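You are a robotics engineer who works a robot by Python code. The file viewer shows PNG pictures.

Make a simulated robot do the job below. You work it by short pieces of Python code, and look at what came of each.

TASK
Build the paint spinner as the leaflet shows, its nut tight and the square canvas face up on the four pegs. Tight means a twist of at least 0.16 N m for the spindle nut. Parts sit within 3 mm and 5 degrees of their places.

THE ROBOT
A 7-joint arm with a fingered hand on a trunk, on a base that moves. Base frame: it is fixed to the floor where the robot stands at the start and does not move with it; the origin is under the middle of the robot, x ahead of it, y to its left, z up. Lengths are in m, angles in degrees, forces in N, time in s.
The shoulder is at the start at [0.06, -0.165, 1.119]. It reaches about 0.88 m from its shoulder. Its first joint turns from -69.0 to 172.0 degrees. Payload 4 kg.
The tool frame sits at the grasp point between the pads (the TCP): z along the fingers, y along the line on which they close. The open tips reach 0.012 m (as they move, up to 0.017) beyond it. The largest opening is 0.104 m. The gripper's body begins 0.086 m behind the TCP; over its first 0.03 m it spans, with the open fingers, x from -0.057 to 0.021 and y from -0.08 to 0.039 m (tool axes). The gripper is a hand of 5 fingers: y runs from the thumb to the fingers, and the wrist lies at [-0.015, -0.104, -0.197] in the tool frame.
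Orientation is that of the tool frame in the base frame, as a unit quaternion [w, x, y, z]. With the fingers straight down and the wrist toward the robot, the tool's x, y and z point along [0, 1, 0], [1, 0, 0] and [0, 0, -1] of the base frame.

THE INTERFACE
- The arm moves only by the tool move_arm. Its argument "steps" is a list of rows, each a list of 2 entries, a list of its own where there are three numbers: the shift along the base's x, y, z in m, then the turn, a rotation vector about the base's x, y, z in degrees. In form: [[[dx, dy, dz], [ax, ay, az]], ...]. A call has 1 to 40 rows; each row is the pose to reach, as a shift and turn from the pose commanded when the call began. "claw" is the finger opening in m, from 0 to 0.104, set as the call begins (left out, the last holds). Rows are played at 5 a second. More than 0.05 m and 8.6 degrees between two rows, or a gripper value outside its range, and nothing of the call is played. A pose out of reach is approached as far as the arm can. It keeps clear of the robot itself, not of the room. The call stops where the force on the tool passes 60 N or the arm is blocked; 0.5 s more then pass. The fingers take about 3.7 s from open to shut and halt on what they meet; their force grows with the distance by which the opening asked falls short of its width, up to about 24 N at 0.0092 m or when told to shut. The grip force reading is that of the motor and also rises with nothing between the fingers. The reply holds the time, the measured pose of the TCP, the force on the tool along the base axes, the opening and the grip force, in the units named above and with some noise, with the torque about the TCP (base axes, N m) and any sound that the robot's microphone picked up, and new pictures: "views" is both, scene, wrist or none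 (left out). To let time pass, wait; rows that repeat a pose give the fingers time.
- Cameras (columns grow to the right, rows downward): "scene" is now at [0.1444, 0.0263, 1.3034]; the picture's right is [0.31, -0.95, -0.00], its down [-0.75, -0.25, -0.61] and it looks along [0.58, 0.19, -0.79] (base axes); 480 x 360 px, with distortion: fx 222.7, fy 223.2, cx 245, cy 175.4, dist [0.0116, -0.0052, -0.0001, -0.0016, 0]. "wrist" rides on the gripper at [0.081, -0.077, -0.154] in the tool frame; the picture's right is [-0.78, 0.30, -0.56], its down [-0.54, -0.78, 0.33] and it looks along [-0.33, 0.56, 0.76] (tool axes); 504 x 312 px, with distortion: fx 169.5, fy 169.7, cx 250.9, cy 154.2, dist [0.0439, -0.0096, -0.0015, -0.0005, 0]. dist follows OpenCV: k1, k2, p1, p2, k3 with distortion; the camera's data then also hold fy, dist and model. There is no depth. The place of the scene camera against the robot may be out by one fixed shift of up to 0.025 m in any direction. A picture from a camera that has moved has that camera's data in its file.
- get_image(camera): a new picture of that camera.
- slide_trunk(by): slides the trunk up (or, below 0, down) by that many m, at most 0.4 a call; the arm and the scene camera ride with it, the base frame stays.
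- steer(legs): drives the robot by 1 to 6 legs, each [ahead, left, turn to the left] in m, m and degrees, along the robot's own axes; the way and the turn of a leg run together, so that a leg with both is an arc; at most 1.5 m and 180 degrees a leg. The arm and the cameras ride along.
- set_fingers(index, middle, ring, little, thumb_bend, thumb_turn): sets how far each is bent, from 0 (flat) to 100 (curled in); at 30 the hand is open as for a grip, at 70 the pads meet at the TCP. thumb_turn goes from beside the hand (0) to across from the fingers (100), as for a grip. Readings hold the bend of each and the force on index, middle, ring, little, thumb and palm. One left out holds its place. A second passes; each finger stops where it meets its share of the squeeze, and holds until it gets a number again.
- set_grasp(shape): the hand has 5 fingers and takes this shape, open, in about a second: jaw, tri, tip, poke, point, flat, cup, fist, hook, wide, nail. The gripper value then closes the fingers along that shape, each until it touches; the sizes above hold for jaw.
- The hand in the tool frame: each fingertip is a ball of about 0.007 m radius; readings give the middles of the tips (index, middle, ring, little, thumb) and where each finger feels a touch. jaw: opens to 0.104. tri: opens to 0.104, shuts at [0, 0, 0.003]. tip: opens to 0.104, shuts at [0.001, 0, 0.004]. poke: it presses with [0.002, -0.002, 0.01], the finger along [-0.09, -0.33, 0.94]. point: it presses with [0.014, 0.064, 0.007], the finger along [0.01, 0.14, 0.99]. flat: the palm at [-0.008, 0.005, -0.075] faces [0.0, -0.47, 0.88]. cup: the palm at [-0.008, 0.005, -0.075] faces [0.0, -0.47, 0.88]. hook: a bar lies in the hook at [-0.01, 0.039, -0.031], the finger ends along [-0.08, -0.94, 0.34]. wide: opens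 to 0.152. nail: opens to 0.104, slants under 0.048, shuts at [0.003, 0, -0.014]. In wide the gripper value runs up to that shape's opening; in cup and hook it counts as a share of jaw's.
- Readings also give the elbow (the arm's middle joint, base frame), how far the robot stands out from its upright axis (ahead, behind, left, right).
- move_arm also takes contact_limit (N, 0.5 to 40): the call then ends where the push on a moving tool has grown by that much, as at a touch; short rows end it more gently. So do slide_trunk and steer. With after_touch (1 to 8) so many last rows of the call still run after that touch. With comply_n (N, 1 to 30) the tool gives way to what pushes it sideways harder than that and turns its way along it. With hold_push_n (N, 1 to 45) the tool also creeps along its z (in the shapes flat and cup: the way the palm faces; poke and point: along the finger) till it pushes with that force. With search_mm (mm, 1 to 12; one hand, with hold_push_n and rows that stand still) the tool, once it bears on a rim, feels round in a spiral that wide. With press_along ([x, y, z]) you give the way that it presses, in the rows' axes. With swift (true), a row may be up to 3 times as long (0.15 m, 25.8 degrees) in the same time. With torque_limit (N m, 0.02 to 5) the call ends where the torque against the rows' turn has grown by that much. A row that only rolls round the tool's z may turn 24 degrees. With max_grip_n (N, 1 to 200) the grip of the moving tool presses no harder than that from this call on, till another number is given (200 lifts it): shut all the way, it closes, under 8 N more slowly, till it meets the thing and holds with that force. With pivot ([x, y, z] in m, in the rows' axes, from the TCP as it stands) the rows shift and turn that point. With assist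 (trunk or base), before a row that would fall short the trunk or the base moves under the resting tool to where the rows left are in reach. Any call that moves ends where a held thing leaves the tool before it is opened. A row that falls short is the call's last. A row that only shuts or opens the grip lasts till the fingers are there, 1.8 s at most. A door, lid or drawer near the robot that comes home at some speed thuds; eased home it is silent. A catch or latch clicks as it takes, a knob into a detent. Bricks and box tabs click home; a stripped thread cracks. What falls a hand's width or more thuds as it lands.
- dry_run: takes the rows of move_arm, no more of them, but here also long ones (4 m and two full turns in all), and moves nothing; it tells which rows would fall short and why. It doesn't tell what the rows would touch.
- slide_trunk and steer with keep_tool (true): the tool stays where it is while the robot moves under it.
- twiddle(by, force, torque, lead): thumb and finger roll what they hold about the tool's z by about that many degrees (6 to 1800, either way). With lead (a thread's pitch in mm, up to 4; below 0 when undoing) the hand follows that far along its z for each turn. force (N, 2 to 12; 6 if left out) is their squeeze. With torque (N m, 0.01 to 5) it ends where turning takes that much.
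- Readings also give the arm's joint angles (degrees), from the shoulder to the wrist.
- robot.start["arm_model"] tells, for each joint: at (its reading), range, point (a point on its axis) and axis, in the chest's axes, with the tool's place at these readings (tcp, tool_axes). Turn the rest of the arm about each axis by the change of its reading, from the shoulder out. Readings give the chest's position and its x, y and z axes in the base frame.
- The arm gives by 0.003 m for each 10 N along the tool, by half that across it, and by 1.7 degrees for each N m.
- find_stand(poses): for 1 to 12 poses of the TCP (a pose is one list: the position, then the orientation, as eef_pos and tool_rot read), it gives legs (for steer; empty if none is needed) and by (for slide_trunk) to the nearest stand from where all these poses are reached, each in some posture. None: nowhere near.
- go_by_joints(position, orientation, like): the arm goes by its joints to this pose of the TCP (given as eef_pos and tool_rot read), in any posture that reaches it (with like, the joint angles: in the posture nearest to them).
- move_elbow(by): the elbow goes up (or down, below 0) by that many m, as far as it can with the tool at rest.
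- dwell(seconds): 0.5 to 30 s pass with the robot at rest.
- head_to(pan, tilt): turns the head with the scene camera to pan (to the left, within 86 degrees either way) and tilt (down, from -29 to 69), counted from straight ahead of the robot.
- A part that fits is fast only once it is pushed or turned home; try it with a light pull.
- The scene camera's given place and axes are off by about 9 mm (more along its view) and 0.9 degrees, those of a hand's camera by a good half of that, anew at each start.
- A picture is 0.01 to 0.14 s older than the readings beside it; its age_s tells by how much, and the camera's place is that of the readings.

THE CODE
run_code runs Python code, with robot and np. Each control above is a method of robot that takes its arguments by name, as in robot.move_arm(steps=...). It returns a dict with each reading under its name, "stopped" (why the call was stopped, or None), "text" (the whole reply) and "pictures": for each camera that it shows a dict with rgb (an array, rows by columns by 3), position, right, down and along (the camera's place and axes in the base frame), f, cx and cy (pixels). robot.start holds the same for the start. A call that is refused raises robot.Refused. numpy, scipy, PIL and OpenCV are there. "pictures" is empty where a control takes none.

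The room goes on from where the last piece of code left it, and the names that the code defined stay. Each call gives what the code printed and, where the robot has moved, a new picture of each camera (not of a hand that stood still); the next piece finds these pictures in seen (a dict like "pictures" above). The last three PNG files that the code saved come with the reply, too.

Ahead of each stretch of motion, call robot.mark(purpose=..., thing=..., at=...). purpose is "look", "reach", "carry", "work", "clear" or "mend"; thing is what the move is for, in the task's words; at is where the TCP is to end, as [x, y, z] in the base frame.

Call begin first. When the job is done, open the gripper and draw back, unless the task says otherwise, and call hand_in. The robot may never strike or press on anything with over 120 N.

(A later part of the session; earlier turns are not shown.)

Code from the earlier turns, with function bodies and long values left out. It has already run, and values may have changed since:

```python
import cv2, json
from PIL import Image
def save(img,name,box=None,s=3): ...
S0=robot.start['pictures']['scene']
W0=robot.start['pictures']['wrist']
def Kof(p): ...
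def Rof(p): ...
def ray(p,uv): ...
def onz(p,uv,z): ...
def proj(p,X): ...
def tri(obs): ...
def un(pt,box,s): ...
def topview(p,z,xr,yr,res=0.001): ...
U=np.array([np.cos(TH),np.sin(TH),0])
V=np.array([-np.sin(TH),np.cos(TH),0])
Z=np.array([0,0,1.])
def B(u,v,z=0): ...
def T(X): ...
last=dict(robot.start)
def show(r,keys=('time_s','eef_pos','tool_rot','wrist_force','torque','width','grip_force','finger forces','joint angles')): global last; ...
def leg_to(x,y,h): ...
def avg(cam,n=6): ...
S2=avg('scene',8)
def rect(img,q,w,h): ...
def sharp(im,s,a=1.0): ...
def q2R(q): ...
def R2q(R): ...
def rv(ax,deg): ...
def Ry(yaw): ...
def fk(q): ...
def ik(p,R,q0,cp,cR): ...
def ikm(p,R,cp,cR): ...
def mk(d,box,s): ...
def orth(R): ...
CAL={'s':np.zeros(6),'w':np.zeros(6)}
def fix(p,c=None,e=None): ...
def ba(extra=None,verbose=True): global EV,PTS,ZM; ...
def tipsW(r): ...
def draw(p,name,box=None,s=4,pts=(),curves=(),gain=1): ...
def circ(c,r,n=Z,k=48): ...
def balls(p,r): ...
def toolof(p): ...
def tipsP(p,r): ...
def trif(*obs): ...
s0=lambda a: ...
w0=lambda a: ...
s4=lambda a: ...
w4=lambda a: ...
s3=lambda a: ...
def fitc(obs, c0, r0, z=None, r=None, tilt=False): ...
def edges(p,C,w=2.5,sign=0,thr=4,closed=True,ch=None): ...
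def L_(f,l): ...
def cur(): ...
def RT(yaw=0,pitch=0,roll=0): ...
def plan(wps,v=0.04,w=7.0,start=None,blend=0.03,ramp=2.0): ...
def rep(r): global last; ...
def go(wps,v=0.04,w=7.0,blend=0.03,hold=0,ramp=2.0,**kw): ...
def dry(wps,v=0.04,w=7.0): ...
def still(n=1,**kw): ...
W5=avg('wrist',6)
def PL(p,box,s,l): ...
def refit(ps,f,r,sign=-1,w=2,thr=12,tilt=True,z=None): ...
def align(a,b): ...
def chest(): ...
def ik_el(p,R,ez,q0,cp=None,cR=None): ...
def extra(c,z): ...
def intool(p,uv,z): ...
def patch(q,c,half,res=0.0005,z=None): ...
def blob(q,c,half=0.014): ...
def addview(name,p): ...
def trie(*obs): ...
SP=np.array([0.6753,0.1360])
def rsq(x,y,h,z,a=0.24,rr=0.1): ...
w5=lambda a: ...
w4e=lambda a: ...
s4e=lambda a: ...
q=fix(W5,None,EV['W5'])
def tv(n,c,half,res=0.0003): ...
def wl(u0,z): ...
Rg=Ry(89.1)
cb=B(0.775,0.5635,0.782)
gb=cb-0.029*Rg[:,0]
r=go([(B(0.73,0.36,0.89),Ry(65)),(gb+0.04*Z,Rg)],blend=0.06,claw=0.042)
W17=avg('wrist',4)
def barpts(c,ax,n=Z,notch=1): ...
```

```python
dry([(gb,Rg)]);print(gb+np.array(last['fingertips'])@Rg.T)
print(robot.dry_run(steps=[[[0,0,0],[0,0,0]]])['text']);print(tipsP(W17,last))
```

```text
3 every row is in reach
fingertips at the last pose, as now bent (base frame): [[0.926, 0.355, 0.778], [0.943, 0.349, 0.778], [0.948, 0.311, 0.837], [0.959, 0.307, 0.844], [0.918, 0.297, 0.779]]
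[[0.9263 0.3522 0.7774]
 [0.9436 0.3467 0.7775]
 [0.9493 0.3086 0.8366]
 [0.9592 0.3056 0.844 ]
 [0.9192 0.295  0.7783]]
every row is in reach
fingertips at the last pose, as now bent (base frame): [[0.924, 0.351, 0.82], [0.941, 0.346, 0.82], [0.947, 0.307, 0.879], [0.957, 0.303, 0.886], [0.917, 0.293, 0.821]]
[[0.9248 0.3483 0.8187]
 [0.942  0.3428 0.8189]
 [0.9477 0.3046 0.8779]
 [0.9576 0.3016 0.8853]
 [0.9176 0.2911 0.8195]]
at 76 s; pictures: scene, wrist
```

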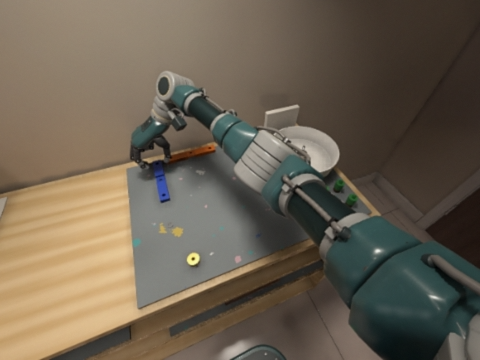

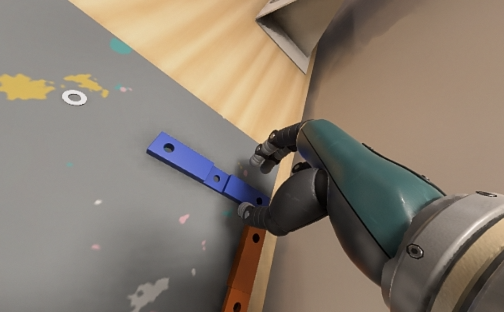

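```python
import re
def cmdpos():
    t=robot.dry_run(steps=[[[0,0,0],[0,0,0]]])['text'];P=np.array(json.loads(t[t.index('[['):].split('\n')[0]))
    p,R=cur();return (P-np.array(last['fingertips'])@R.T).mean(0)
r=go([(gb-0.001*V,Rg)],v=0.015);print(T(cur()[0]),T(cmdpos()))
r=still(2,claw=0.0,max_grip_n=18);print(r['fingertips'])
W18=avg('wrist',3);t18,Rt18=toolof(W18)
draw(W18,'a.png',(120,70,330,260),6,[],barpts(cb,Rg[:,0]))
```

```text
t 77.5 stop: None | uvz [0.8026 0.5648 0.7808] yaw 89.1 zax [-0.002  0.002 -1.   ] F [ 0.2 -0.3  0.2] M [-0.02 -0.01  0.  ] w 0.0433 g 0.1 ff [0.0, 0.0, 0.0, 0.2, 0.0, 0.1] q [67.4, 1.7, -44.4, 29.2, 76.6, -77.6, -75.1] elb [0.51 0.37 1.  ]
   > joints allow a turn about the tool's z of: [160.0, 0.0]
[0.8025 0.5648 0.7803] [0.8025 0.564  0.7823]
t 79.4 stop: None | uvz [0.8026 0.5645 0.7808] yaw 89.1 zax [-0.002  0.002 -1.   ] F [-0.6 -0.5  0.4] M [-0.02  0.   -0.01] w 0.0201 g 18.1 ff [8.5, 8.9, 0.0, 0.1, 17.5, 0.1] q [67.4, 1.8, -44.5, 29.2, 76.6, -77.6, -75.1] elb [0.51 0.37 1.  ]
   > mean force: [0.43, -0.04, 0.03]
   > touch: [[0.008, 0.0108, 0.0036], [-0.0094, 0.0113, 0.0037], -, -, [0.001, -0.0146, 0.0025]]
   > joints allow a turn about the tool's z of: [160.0, 0.0]
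[[0.0082, 0.0163, 0.0034], [-0.009, 0.0163, 0.0041], [-0.0253, -0.0069, -0.062], [-0.0357, -0.0068, -0.0666], [0.0005, -0.0203, 0.0037]]
at 79 s; pictures: scene, wrist, a.png
```

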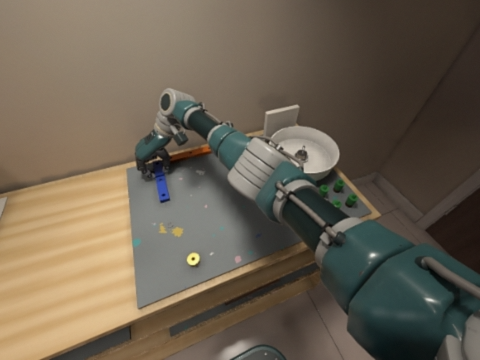

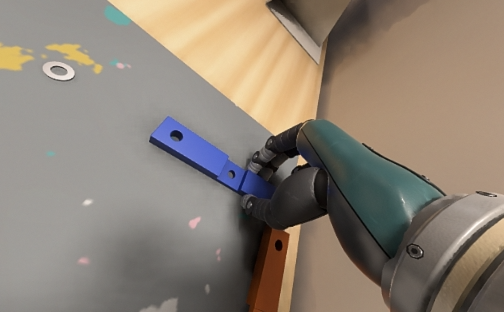

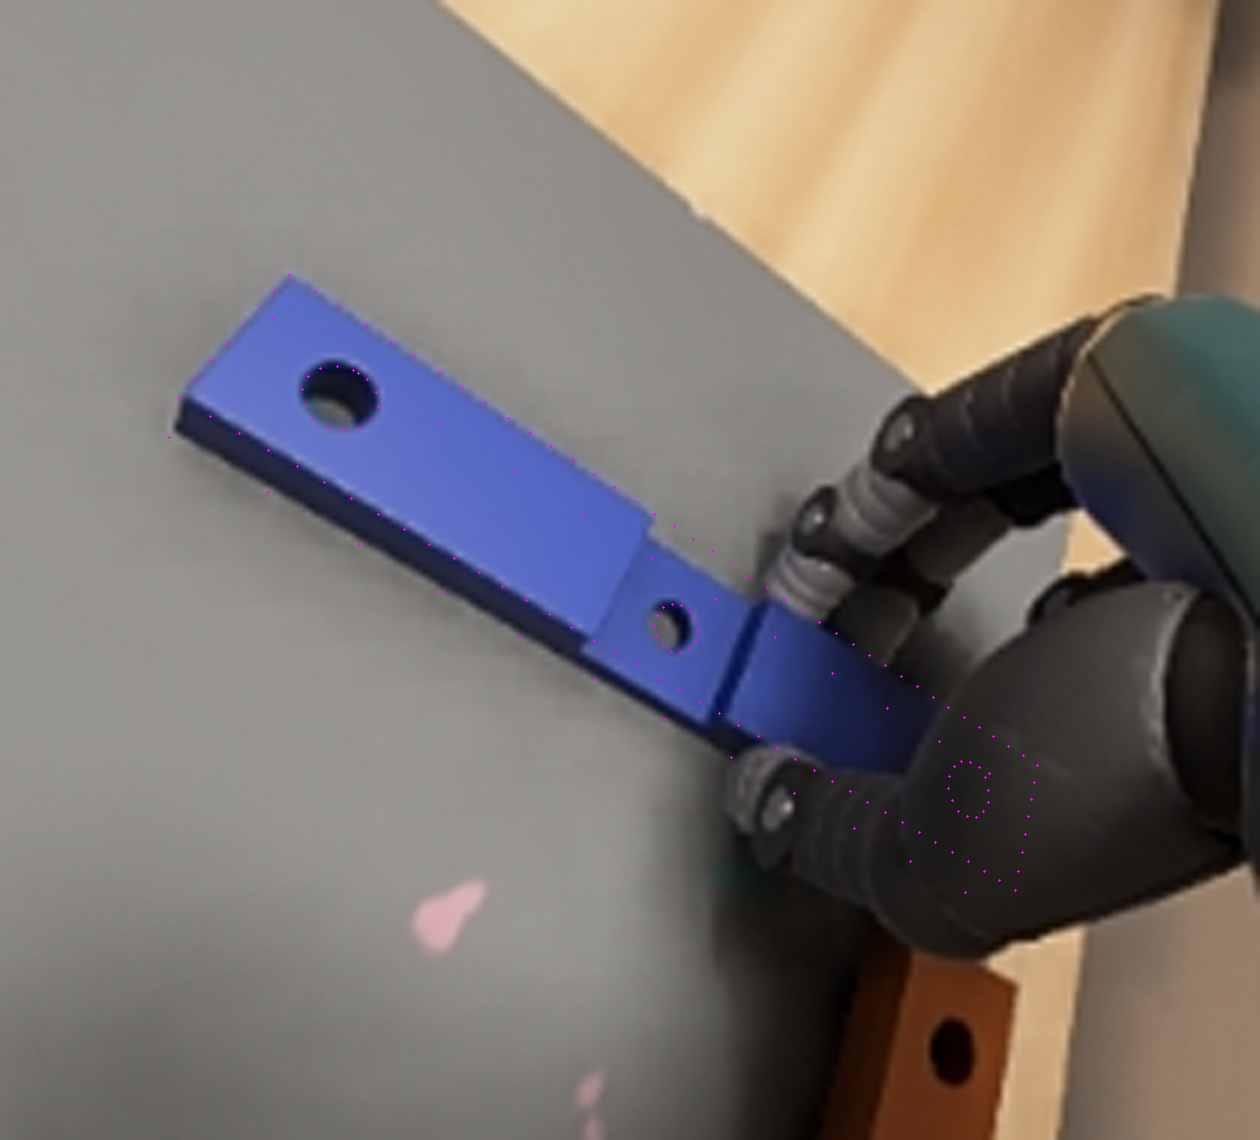

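```python
hb=intool(W18,un((670,625),(120,70),6),t18[2]-0.775);print(hb, Rt18.T@(cb-0.007*Z-t18))
Rg=Ry(60);pg=B(*SP,0.847+0.007+0.024)-Rg@hb
robot.mark(purpose='carry',thing='blue bar',at=(B(*SP,0.826)-Rg@hb).tolist())
p,R=cur()
r=go([(p+0.07*Z-0.01*U,R),(B(0.73,0.33,0.895),Ry(72)),(pg,Rg)],blend=0.04,v=0.035)
W19=avg('wrist',5);t19,Rt19=toolof(W19);print(T(t19+Rt19@hb),T(cmdpos()+Rt19@hb),addview('W19',W19))
draw(W19,'a.png',(120,90,330,280),6,[],barpts(t19+Rt19@(hb-[0,0,.007]),Rt19[:,0],-Rt19[:,2])+[circ(B(*SP,0.847),0.004,k=10),circ(B(*SP,0.8195),0.016)])
```

```text
[ 0.0288 -0.0016  0.0052] [ 0.0275 -0.0014  0.0053]
t 83.6 stop: None | uvz [0.6995 0.1235 0.8848] yaw 60.0 zax [-0.001 -0.008 -1.   ] F [ 1.  -0.1 -0.7] M [-0.02 -0.05 -0.02] w 0.0194 g 17.8 ff [7.9, 8.7, 0.0, 0.0, 16.6, 0.0] q [52.0, 56.3, -27.8, 63.9, 91.6, -89.5, -63.9] elb [0.35 0.09 1.01]
   > touch: [[0.0082, 0.0107, 0.0045], [-0.0099, 0.0105, 0.004], -, -, [-0.0001, -0.0145, 0.0026]]
   > joints allow a turn about the tool's z of: [230.0, -50.0]
[0.6732 0.1351 0.8779] [0.6756 0.1355 0.8796] ['p2', 'p3', 'a1', 'a2', 'a3', 'a5', 'a6', 'a7']
at 84 s; pictures: scene, wrist, a.png
```

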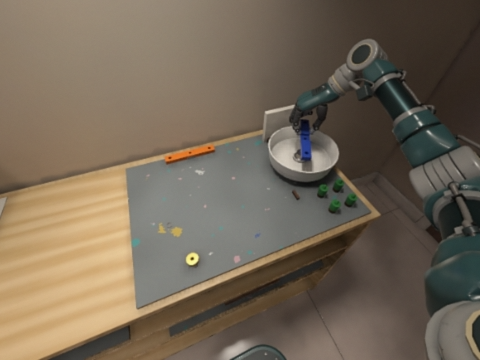

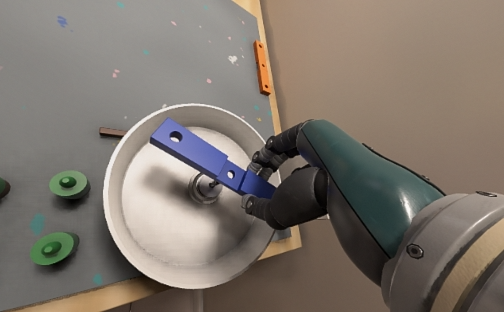

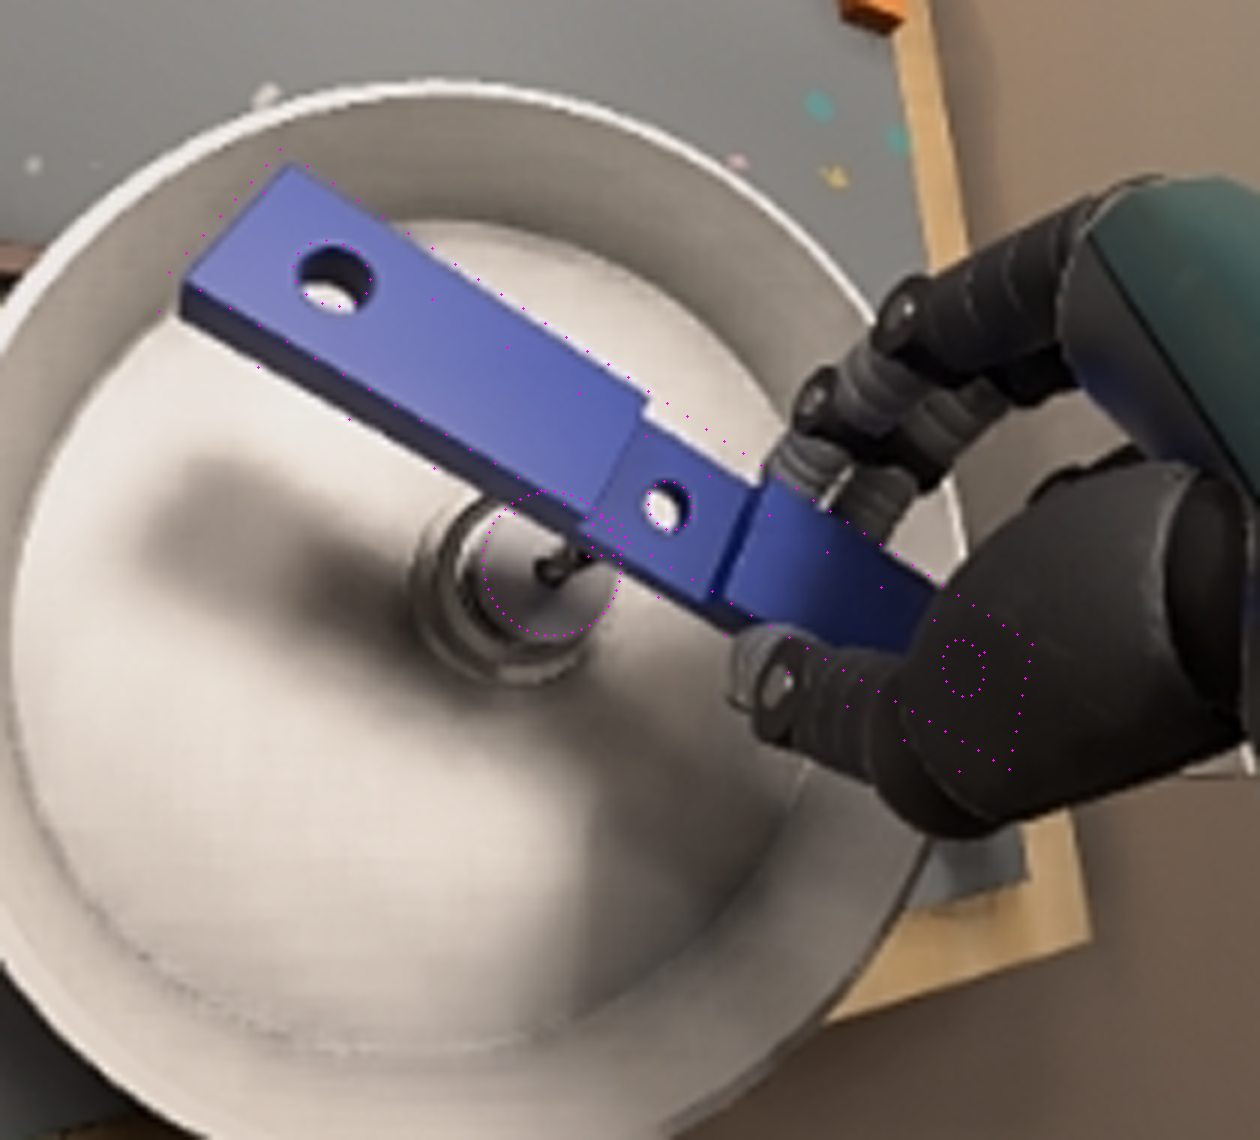

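```python
ba(extra,False);print(CAL['w'][:3]*1e3,np.degrees(CAL['w'][3:]),ZM)
def onze(n,uv,z): return T(onz(fix(globals()[n],None,EV.get(n)),uv,z))
print(onze('W16',un((455,433),(180,150),10),0.8195),onze('W19',un((551,570),(120,90),6),0.8195),onze('W14',un((318,528),(195,150),12),0.8074),onze('W10',un((440,510),(140,70),5),0.8074),onze('W16',un((551,399),(180,150),10),0.8475))
hb=intool(W19,un((667,507),(120,90),6),0.0058);print(hb)
```

```text
[-4.8971  0.6532  0.041 ] [-0.3329 -0.0185 -0.4426] 0.7682828696155296
[0.6742 0.1362 0.8195] [0.6749 0.1347 0.8195] [0.6752 0.1362 0.8074] [0.6752 0.1361 0.8074] [0.674  0.1364 0.8475]
[ 0.0288 -0.0019  0.0058]
at 84 s; pictures: none, as the robot has not moved
```

```python
SP=np.array([0.6747,0.1355])
def goc(wps,**kw):
    # path given for the commanded pose
    st=(cmdpos(),cur()[1]);hold=kw.pop('hold',0);rows=plan(wps,kw.pop('v',0.04),kw.pop('w',7),start=st,blend=kw.pop('blend',0.03));rows+=[rows[-1]]*hold
    return rep(robot.move_arm(steps=rows,**kw))
r=goc([(B(*SP,0.8475+0.007+0.005)-Rg@hb,Rg)],v=0.012)
W20=avg('wrist',3);p,R=toolof(W20);print(T(p+R@hb),T(np.array(r['eef_pos'])+R@hb),T(cmdpos()+R@hb))
draw(W20,'a.png',(195,145,265,215),14,[],barpts(p+R@(hb-[0,0,.007]),R[:,0],-R[:,2])+[circ(B(*SP,0.8475),0.004,k=10),circ(B(*SP,0.8195),0.016),circ(B(*SP,0.8074),0.016)])
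```

```text
t 84.7 stop: None | uvz [0.7002 0.1224 0.8644] yaw 60.1 zax [ 0.     0.002 -1.   ] F [ 0.5  1.2 -0.4] M [-0.03 -0.01 -0.01] w 0.0195 g 18.0 ff [8.3, 9.0, 0.0, 0.0, 17.4, 0.0] q [50.2, 55.5, -27.5, 62.3, 91.6, -87.9, -65.9] elb [0.35 0.09 1.  ]
   > touch: [[0.0075, 0.0113, 0.0042], [-0.0087, 0.011, 0.0041], -, -, [-0.0004, -0.0151, 0.0032]]
   > joints allow a turn about the tool's z of: [230.0, -50.0]
[0.6745 0.1356 0.8584] [0.6743 0.1351 0.8586] [0.6746 0.1354 0.8603]
at 85 s; pictures: scene, wrist, a.png
```

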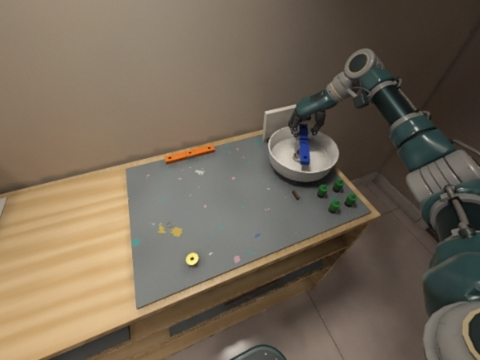

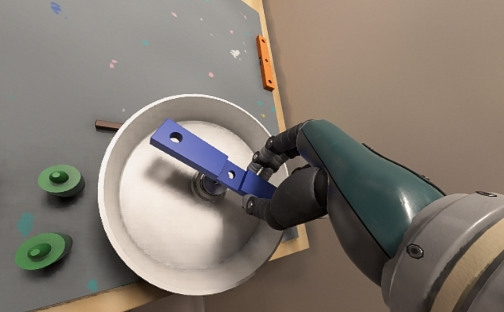

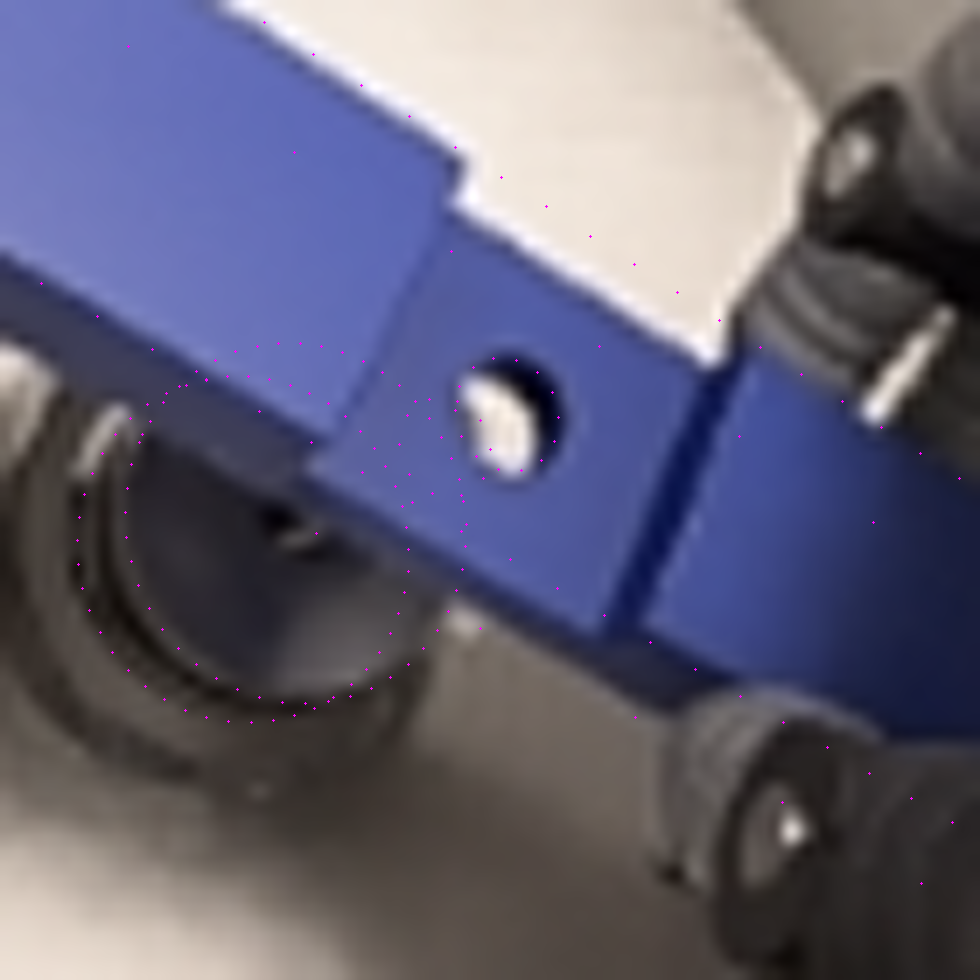

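```python
def down(d,step=0.004,lat=(0,0,0),**kw):
    n=int(np.ceil(abs(d)/step));lat=np.array(lat,float)
    return rep(robot.move_arm(steps=[[(lat-Z*d*(i+1)/n).tolist(),[0,0,0]] for i in range(n)],**kw))
r=down(0.036,contact_limit=5)
W20=avg('wrist',3);p,R=toolof(W20);print(T(p+R@hb),T(np.array(r['eef_pos'])+R@hb),T(cmdpos()+R@hb))
draw(W20,'a.png',(135,100,295,230),7,[],barpts(p+R@(hb-[0,0,.007]),R[:,0],-R[:,2])+[circ(B(*SP,0.8475),0.004,k=10)])
```

```text
t 86.8 stop: None | uvz [0.7    0.1236 0.833 ] yaw 60.1 zax [ 0.002  0.004 -1.   ] F [-2.7  0.9  4.1] M [0.02 0.03 0.01] w 0.0194 g 18.0 ff [9.4, 8.6, 0.0, 0.1, 18.0, 0.1] q [47.3, 54.5, -27.2, 60.7, 91.4, -85.2, -68.6] elb [0.35 0.1  0.99]
   > touch: [[0.0076, 0.0119, 0.0043], [-0.0087, 0.0107, 0.0036], -, -, [0.0, -0.0149, 0.0033]]
   > joints allow a turn about the tool's z of: [230.0, -40.0]
[0.6726 0.1351 0.8257] [0.6741 0.1362 0.8272] [0.6745 0.1355 0.8242]
at 87 s; pictures: scene, wrist, a.png
```

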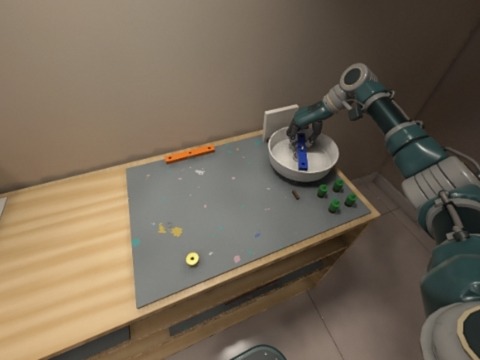

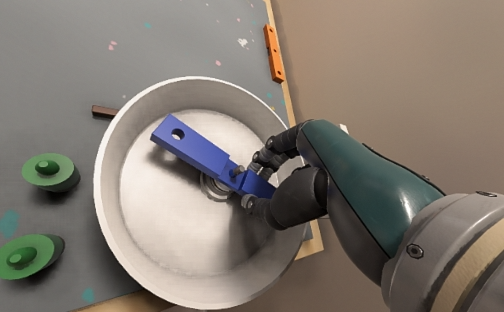

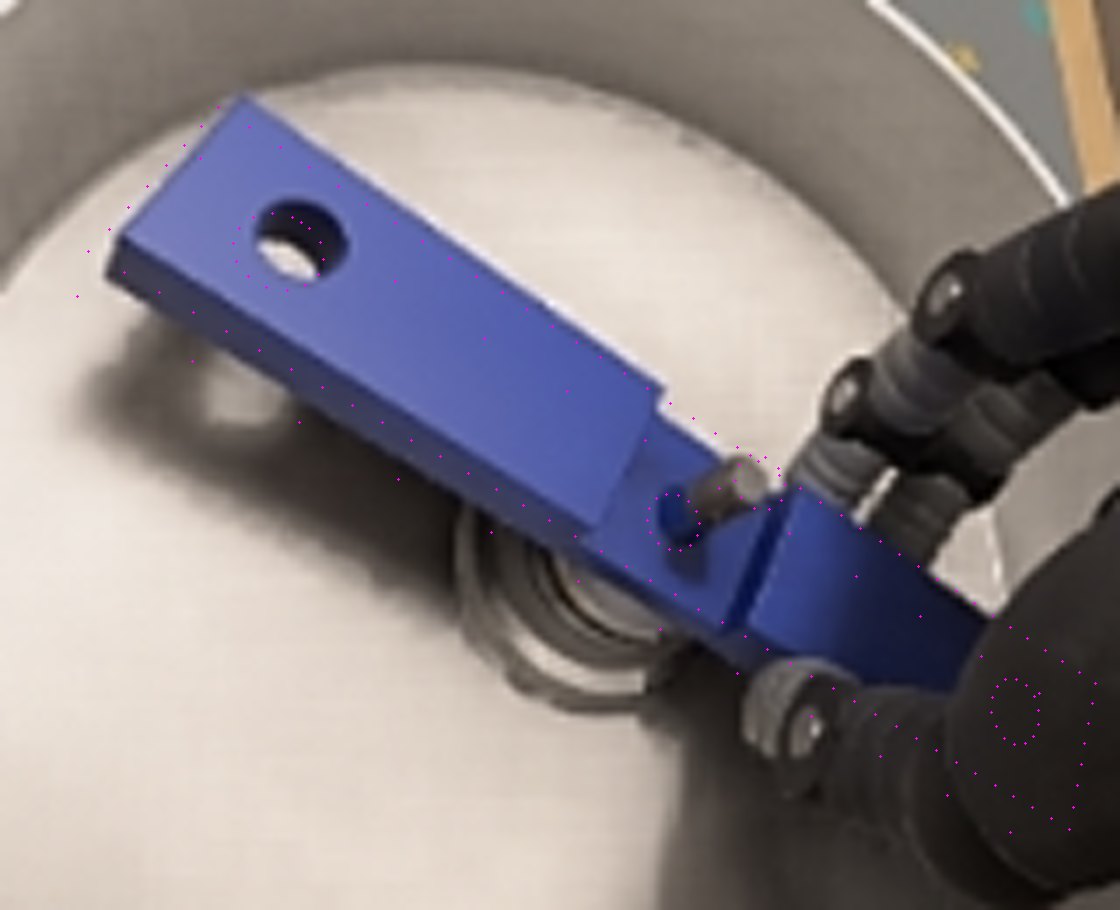

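```python
p,R=cur()
robot.mark(purpose='clear',thing='blue bar',at=(p+0.06*Z).tolist())
r=rep(robot.move_arm(steps=[[B(-0.001,0,0.0015).tolist(),[0,0,0]]]*3,claw=0.042))
r=go([(p+0.06*Z,None)],v=0.025)
W21=avg('wrist',4);print(addview('W21',W21))
Rg=Ry(-1.5);co=B(0.8492,0.4526,0.782);gb=co-0.029*Rg[:,0]+0.0015*Rg[:,1];gb[2]=0.7825
robot.mark(purpose='reach',thing='orange bar',at=gb.tolist())
r=goc([(B(0.76,0.29,0.90),Ry(28)),(gb+0.04*Z,Rg)],blend=0.05)
W22=avg('wrist',4);S22=avg('scene',4);print(addview('W22',W22),T(toolof(W22)[0]))
draw(W21,'a.png',(130,100,300,270),6,[],barpts(B(*SP,0.8335),Ry(60)[:,0])+[circ(B(*SP,0.8475),0.004,k=10)])
draw(W22,'b.png',(120,70,330,260),6,[],barpts(co,Rg[:,0],notch=-1)+balls(W22,r))
```

```text
t 87.9 stop: None | uvz [0.6992 0.1223 0.8312] yaw 60.1 zax [ 0.     0.002 -1.   ] F [-0.4  0.5  0.1] M [-0.    0.01  0.01] w 0.0371 g 0.0 ff [0.1, 0.0, 0.0, 0.0, 0.0, 0.0] q [47.0, 54.6, -27.2, 61.2, 91.4, -85.1, -68.3] elb [0.35 0.09 0.99]
   > mean force: [-0.14, 0.1, 0.72]
   > joints allow a turn about the tool's z of: [230.0, -50.0]
t 89.7 stop: None | uvz [0.6973 0.1222 0.8935] yaw 60.1 zax [ 0.     0.002 -1.   ] F [0.2 0.2 0. ] M [-0.02  0.03  0.02] w 0.0424 g 0.1 ff [0.1, 0.1, 0.1, 0.0, 0.0, 0.0] q [52.2, 56.2, -26.4, 64.1, 91.4, -90.8, -63.3] elb [0.35 0.09 1.01]
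   > joints allow a turn about the tool's z of: [240.0, -50.0]
['p2', 'p3', 't1', 'a1', 'a2', 'a3', 'a5', 'a6', 'a7']
t 92.6 stop: None | uvz [0.8489 0.4229 0.8232] yaw -1.4 zax [-0.001 -0.002 -1.   ] F [-0.2 -0.2 -0.4] M [0.05 0.07 0.04] w 0.0424 g 0.1 ff [0.0, 0.0, 0.1, 0.0, 0.0, 0.0] q [57.1, 20.6, -45.6, 69.6, 29.0, -72.8, 33.2] elb [0.47 0.26 0.95]
   > joints allow a turn about the tool's z of: [80.0, -70.0]
['a5'] [0.848  0.4226 0.8233]
at 93 s; pictures: scene, wrist, a.png, b.png
```

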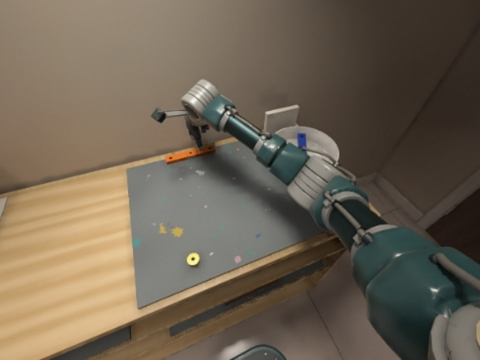

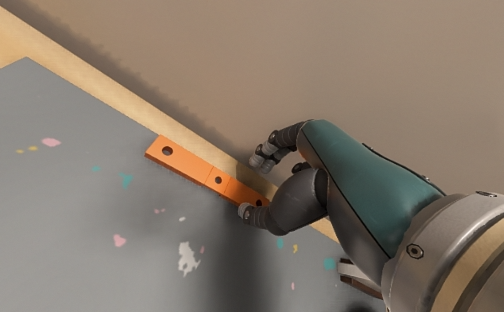

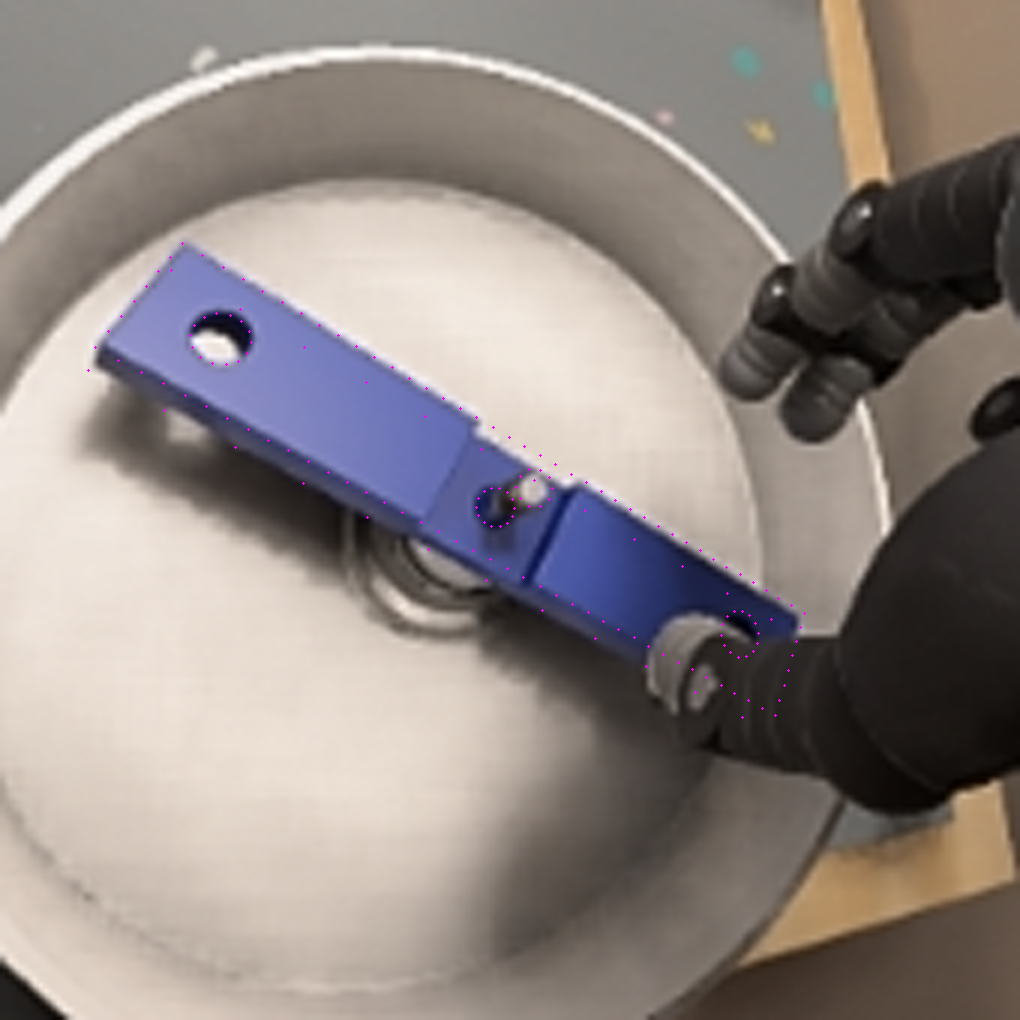

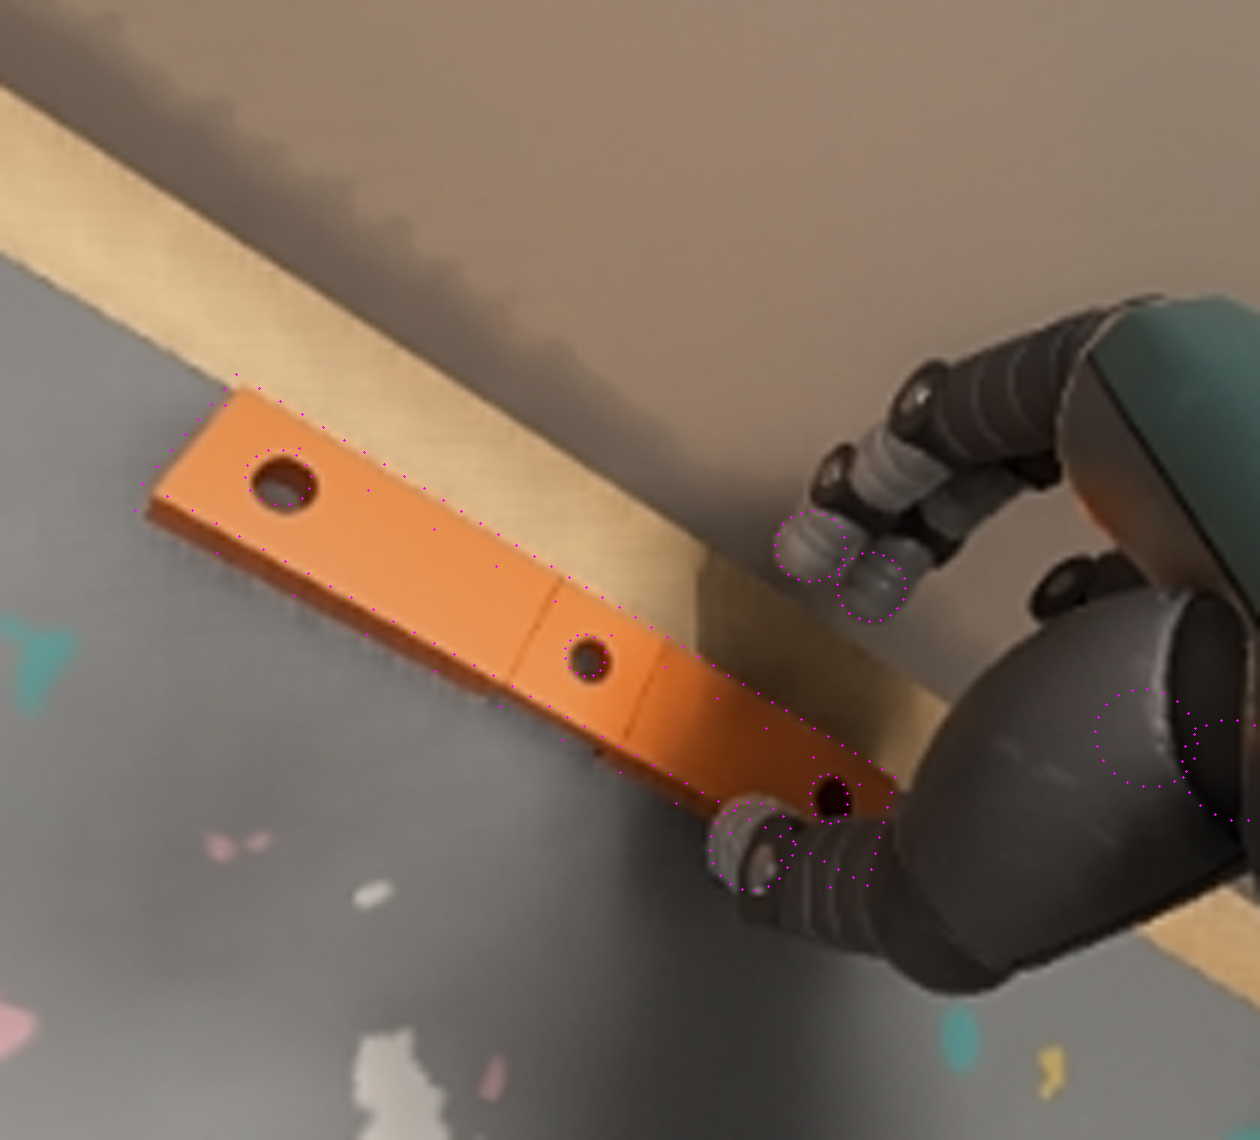

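```python
co=B(0.8487,0.4520,0.782);gb=co-0.034*Rg[:,0]+0.002*Rg[:,1];gb[2]=0.7822
r=goc([(gb,Rg)],v=0.015);print(T(cur()[0]),T(cmdpos()))
r=still(2,claw=0.0,max_grip_n=18);print(r['fingertips'])
W23=avg('wrist',3);t23,Rt23=toolof(W23)
draw(W23,'a.png',(120,70,330,260),6,[],barpts(co,Rg[:,0],notch=-1))
draw(W22,'b.png',(310,240,400,312),10,gain=1.4)
```

```text
t 93.8 stop: None | uvz [0.8498 0.4164 0.782 ] yaw -1.4 zax [-0.003  0.002 -1.   ] F [-0.1 -0.7  0.2] M [ 0.04  0.01 -0.03] w 0.0424 g 0.0 ff [0.0, 0.0, 0.0, 0.1, 0.1, 0.0] q [54.2, 20.2, -45.9, 66.5, 27.8, -67.7, 32.6] elb [0.46 0.27 0.94]
   > joints allow a turn about the tool's z of: [70.0, -70.0]
[0.8491 0.4167 0.7822] [0.8501 0.418  0.7825]
t 95.9 stop: None | uvz [0.8487 0.4182 0.783 ] yaw -1.4 zax [-0.003  0.002 -1.   ] F [ 0.2 -0.9 -0.1] M [ 0.02 -0.   -0.04] w 0.0188 g 17.9 ff [9.5, 7.8, 0.1, 0.0, 17.3, 0.0] q [54.1, 20.2, -45.9, 66.7, 27.6, -67.8, 32.8] elb [0.46 0.26 0.94]
   > mean force: [0.17, -0.01, -0.08]
   > touch: [[0.0082, 0.0123, 0.0038], [-0.0082, 0.0122, 0.0033], -, -, [-0.0001, -0.0136, 0.003]]
   > joints allow a turn about the tool's z of: [70.0, -70.0]
[[0.0092, 0.0164, 0.004], [-0.0079, 0.0172, 0.0033], [-0.026, -0.0076, -0.0626], [-0.0354, -0.007, -0.068], [-0.0006, -0.0198, 0.0029]]
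at 96 s; pictures: scene, wrist, a.png, b.png
```

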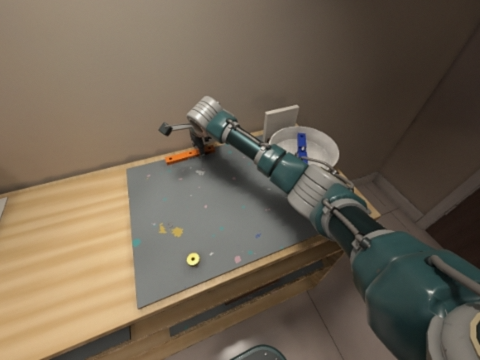

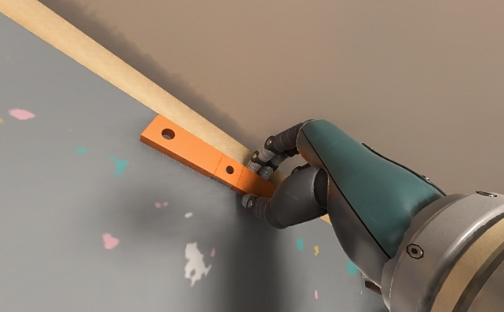

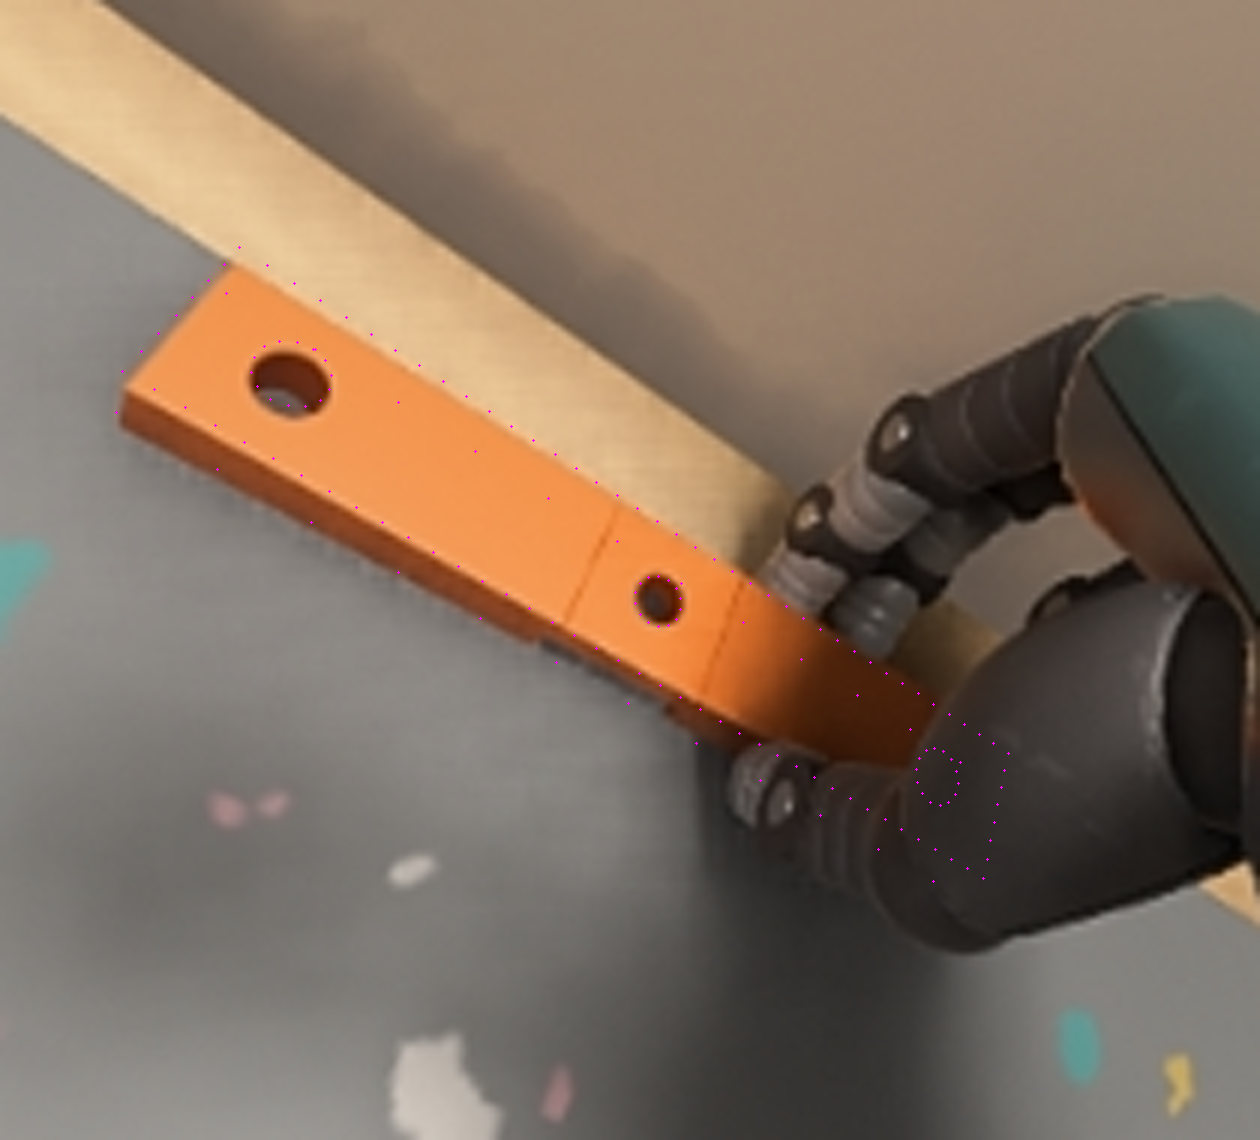

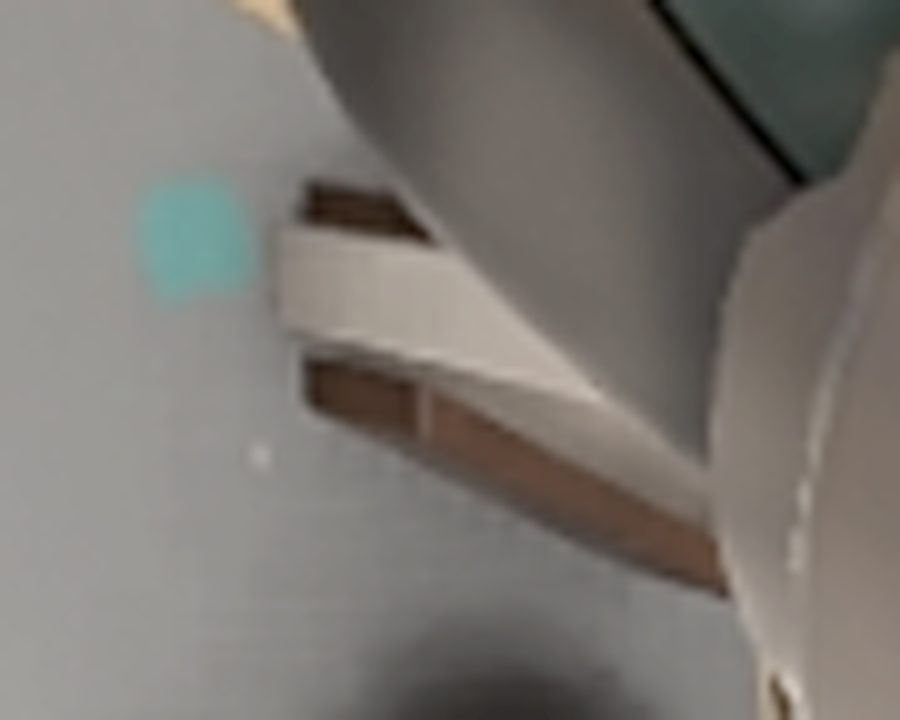

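```python
ho=intool(W23,un((660,599),(120,70),6),0.0006);he=intool(W23,un((289,383),(120,70),6),0.0006);print(ho,he,np.linalg.norm(he-ho),np.degrees(np.arctan2(he[1]-ho[1],he[0]-ho[0])))
ba(extra,False)
e1=onze('W21',un((221,337),(130,100),6),0.8335);e0=onze('W21',un((497,508),(130,100),6),0.8265);print(e1,e0,np.degrees(np.arctan2(*(e1-e0)[[1,0]]))-90,onze('W21',un((532,490),(130,100),6),0.8475))
Rg=Ry(-30.7);pg=B(*SP,0.8475+0.007+0.026)-Rg@ho
robot.mark(purpose='carry',thing='orange bar',at=(B(*SP,0.8335)-Rg@ho).tolist())
p,R=cur()
wp=[(p+0.06*Z-0.015*U,R),(B(0.69,0.28,0.895),Ry(-18)),(pg,Rg)];dry(wp+[(pg-0.048*Z,Rg)])
r=goc(wp,blend=0.04,v=0.035)
W24=avg('wrist',5);t24,Rt24=toolof(W24);print(T(t24+Rt24@ho),T(cmdpos()+Rt24@ho),addview('W24',W24))
draw(W24,'a.png',(120,90,330,280),6,[],barpts(t24+Rt24@ho,Rt24[:,0],-Rt24[:,2],-1)+barpts(B(*SP,0.8335),Ry(60)[:,0]))
```

```text
[ 0.0339 -0.0007  0.0006] [ 0.1002 -0.0028  0.0006] 0.06638538430031575 -1.8230658741052876
[0.6181 0.1692 0.8335] [0.6756 0.1356 0.8265] 59.69653189153087 [0.6747 0.1352 0.8475]
15 every row is in reach
fingertips at the last pose, as now bent (base frame): [[0.68, -0.082, 0.83], [0.668, -0.094, 0.831], [0.639, -0.089, 0.897], [0.631, -0.096, 0.902], [0.649, -0.063, 0.831]]
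t 99.3 stop: None | uvz [0.656  0.1045 0.8835] yaw -30.5 zax [ 0.006  0.002 -1.   ] F [ 0.2  0.5 -0.1] M [-0.03  0.01 -0.04] w 0.019 g 17.8 ff [9.3, 8.0, 0.1, 0.0, 17.2, 0.0] q [26.0, 69.7, -18.7, 105.3, 45.4, -79.0, 51.3] elb [0.26 0.05 1.02]
   > touch: [[0.0087, 0.0117, 0.0035], [-0.008, 0.0117, 0.003], -, -, [0.0002, -0.015, 0.0028]]
   > joints allow a turn about the tool's z of: [140.0, -190.0]
[0.6732 0.1355 0.8827] [0.6746 0.1354 0.8805] ['wo']
at 99 s; pictures: scene, wrist, a.png
```

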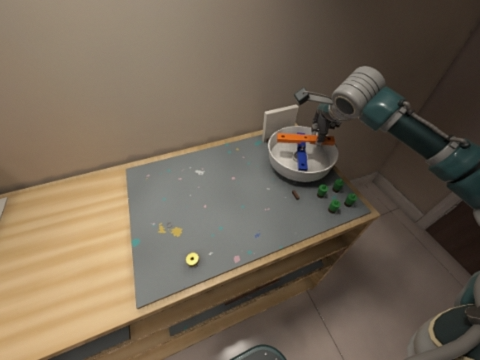

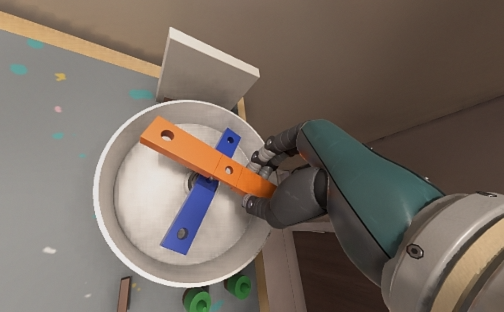

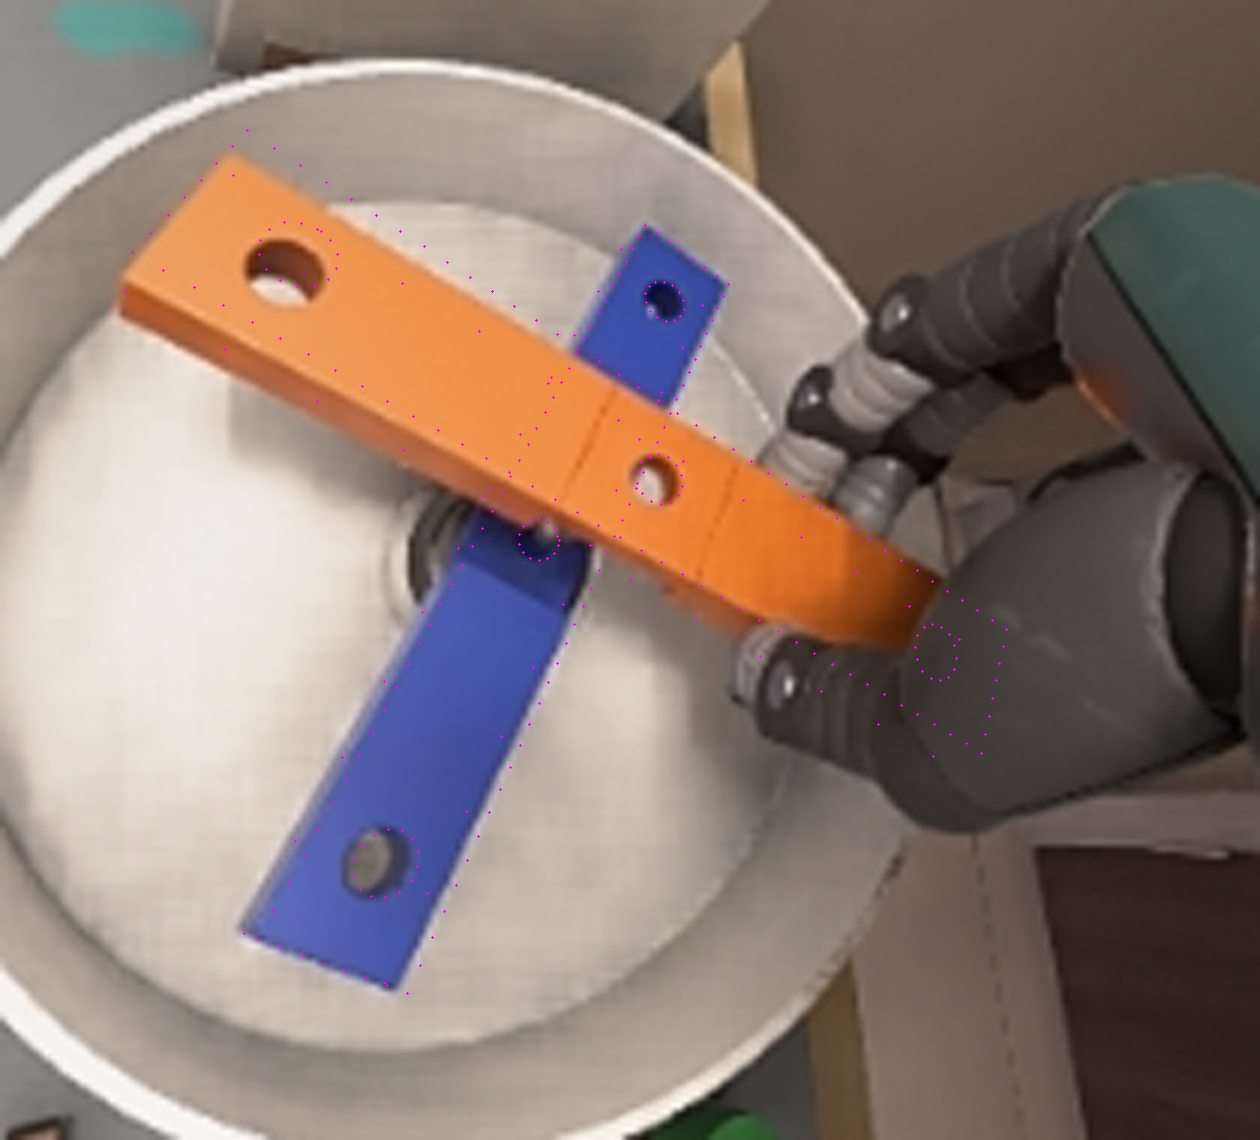

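```python
u_=lambda a:un(a,(120,90),6)
ho=intool(W24,u_((654,480)),0.001);he=intool(W24,u_((285,273)),0.0015);print(ho,he,np.linalg.norm(he-ho))
b1=onze('W24',u_((663,301)),0.8335);b2=onze('W24',u_((375,862)),0.8335);print(b1,b2,(b1+b2)/2,np.linalg.norm(b2-b1))
ang=lambda d:np.degrees(np.arctan2(d[1],d[0]))
ab=ang(b2-b1);ao=ang(T(Rt24@(he-ho)));print(ab,ao,ab-90-ao)
Rg=Ry(-30.5+ab-90-ao)
SP=np.array([0.6745,0.1360])
r=goc([(B(*SP,0.8475+0.007+0.004)-Rg@ho,Rg)],v=0.012)
W25=avg('wrist',3);p,R=toolof(W25);print(T(p+R@ho),T(np.array(r['eef_pos'])+R@ho),T(cmdpos()+R@ho),ang(T(R@(he-ho))))
draw(W25,'a.png',(120,90,330,280),6,[],barpts(B(*SP,0.8335),Ry(ab-90)[:,0]))
```

```text
[ 0.0346 -0.0012  0.001 ] [ 0.0998 -0.0041  0.0015] 0.06530199285293374
[0.7318 0.103  0.8335] [0.6181 0.1703 0.8335] [0.6749 0.1367 0.8335] 0.13220929228610453
149.36542645371117 61.92951623968348 -2.564089785972314
t 100.8 stop: None | uvz [0.6561 0.105  0.8595] yaw -33.0 zax [-0.004 -0.001 -1.   ] F [ 0.6  0.9 -0.6] M [0.01 0.01 0.  ] w 0.019 g 18.2 ff [9.3, 8.0, 0.0, 0.0, 17.2, 0.0] q [24.6, 68.1, -20.0, 104.8, 42.0, -78.8, 54.4] elb [0.26 0.06 1.  ]
   > touch: [[0.0084, 0.0118, 0.0042], [-0.0082, 0.0126, 0.0029], -, -, [0.0002, -0.014, 0.0026]]
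   > joints allow a turn about the tool's z of: [130.0, -190.0]
[0.6745 0.1345 0.8592] [0.6739 0.1347 0.8584] [0.6746 0.136  0.8584] 59.48549229527893
at 101 s; pictures: scene, wrist, a.png
```

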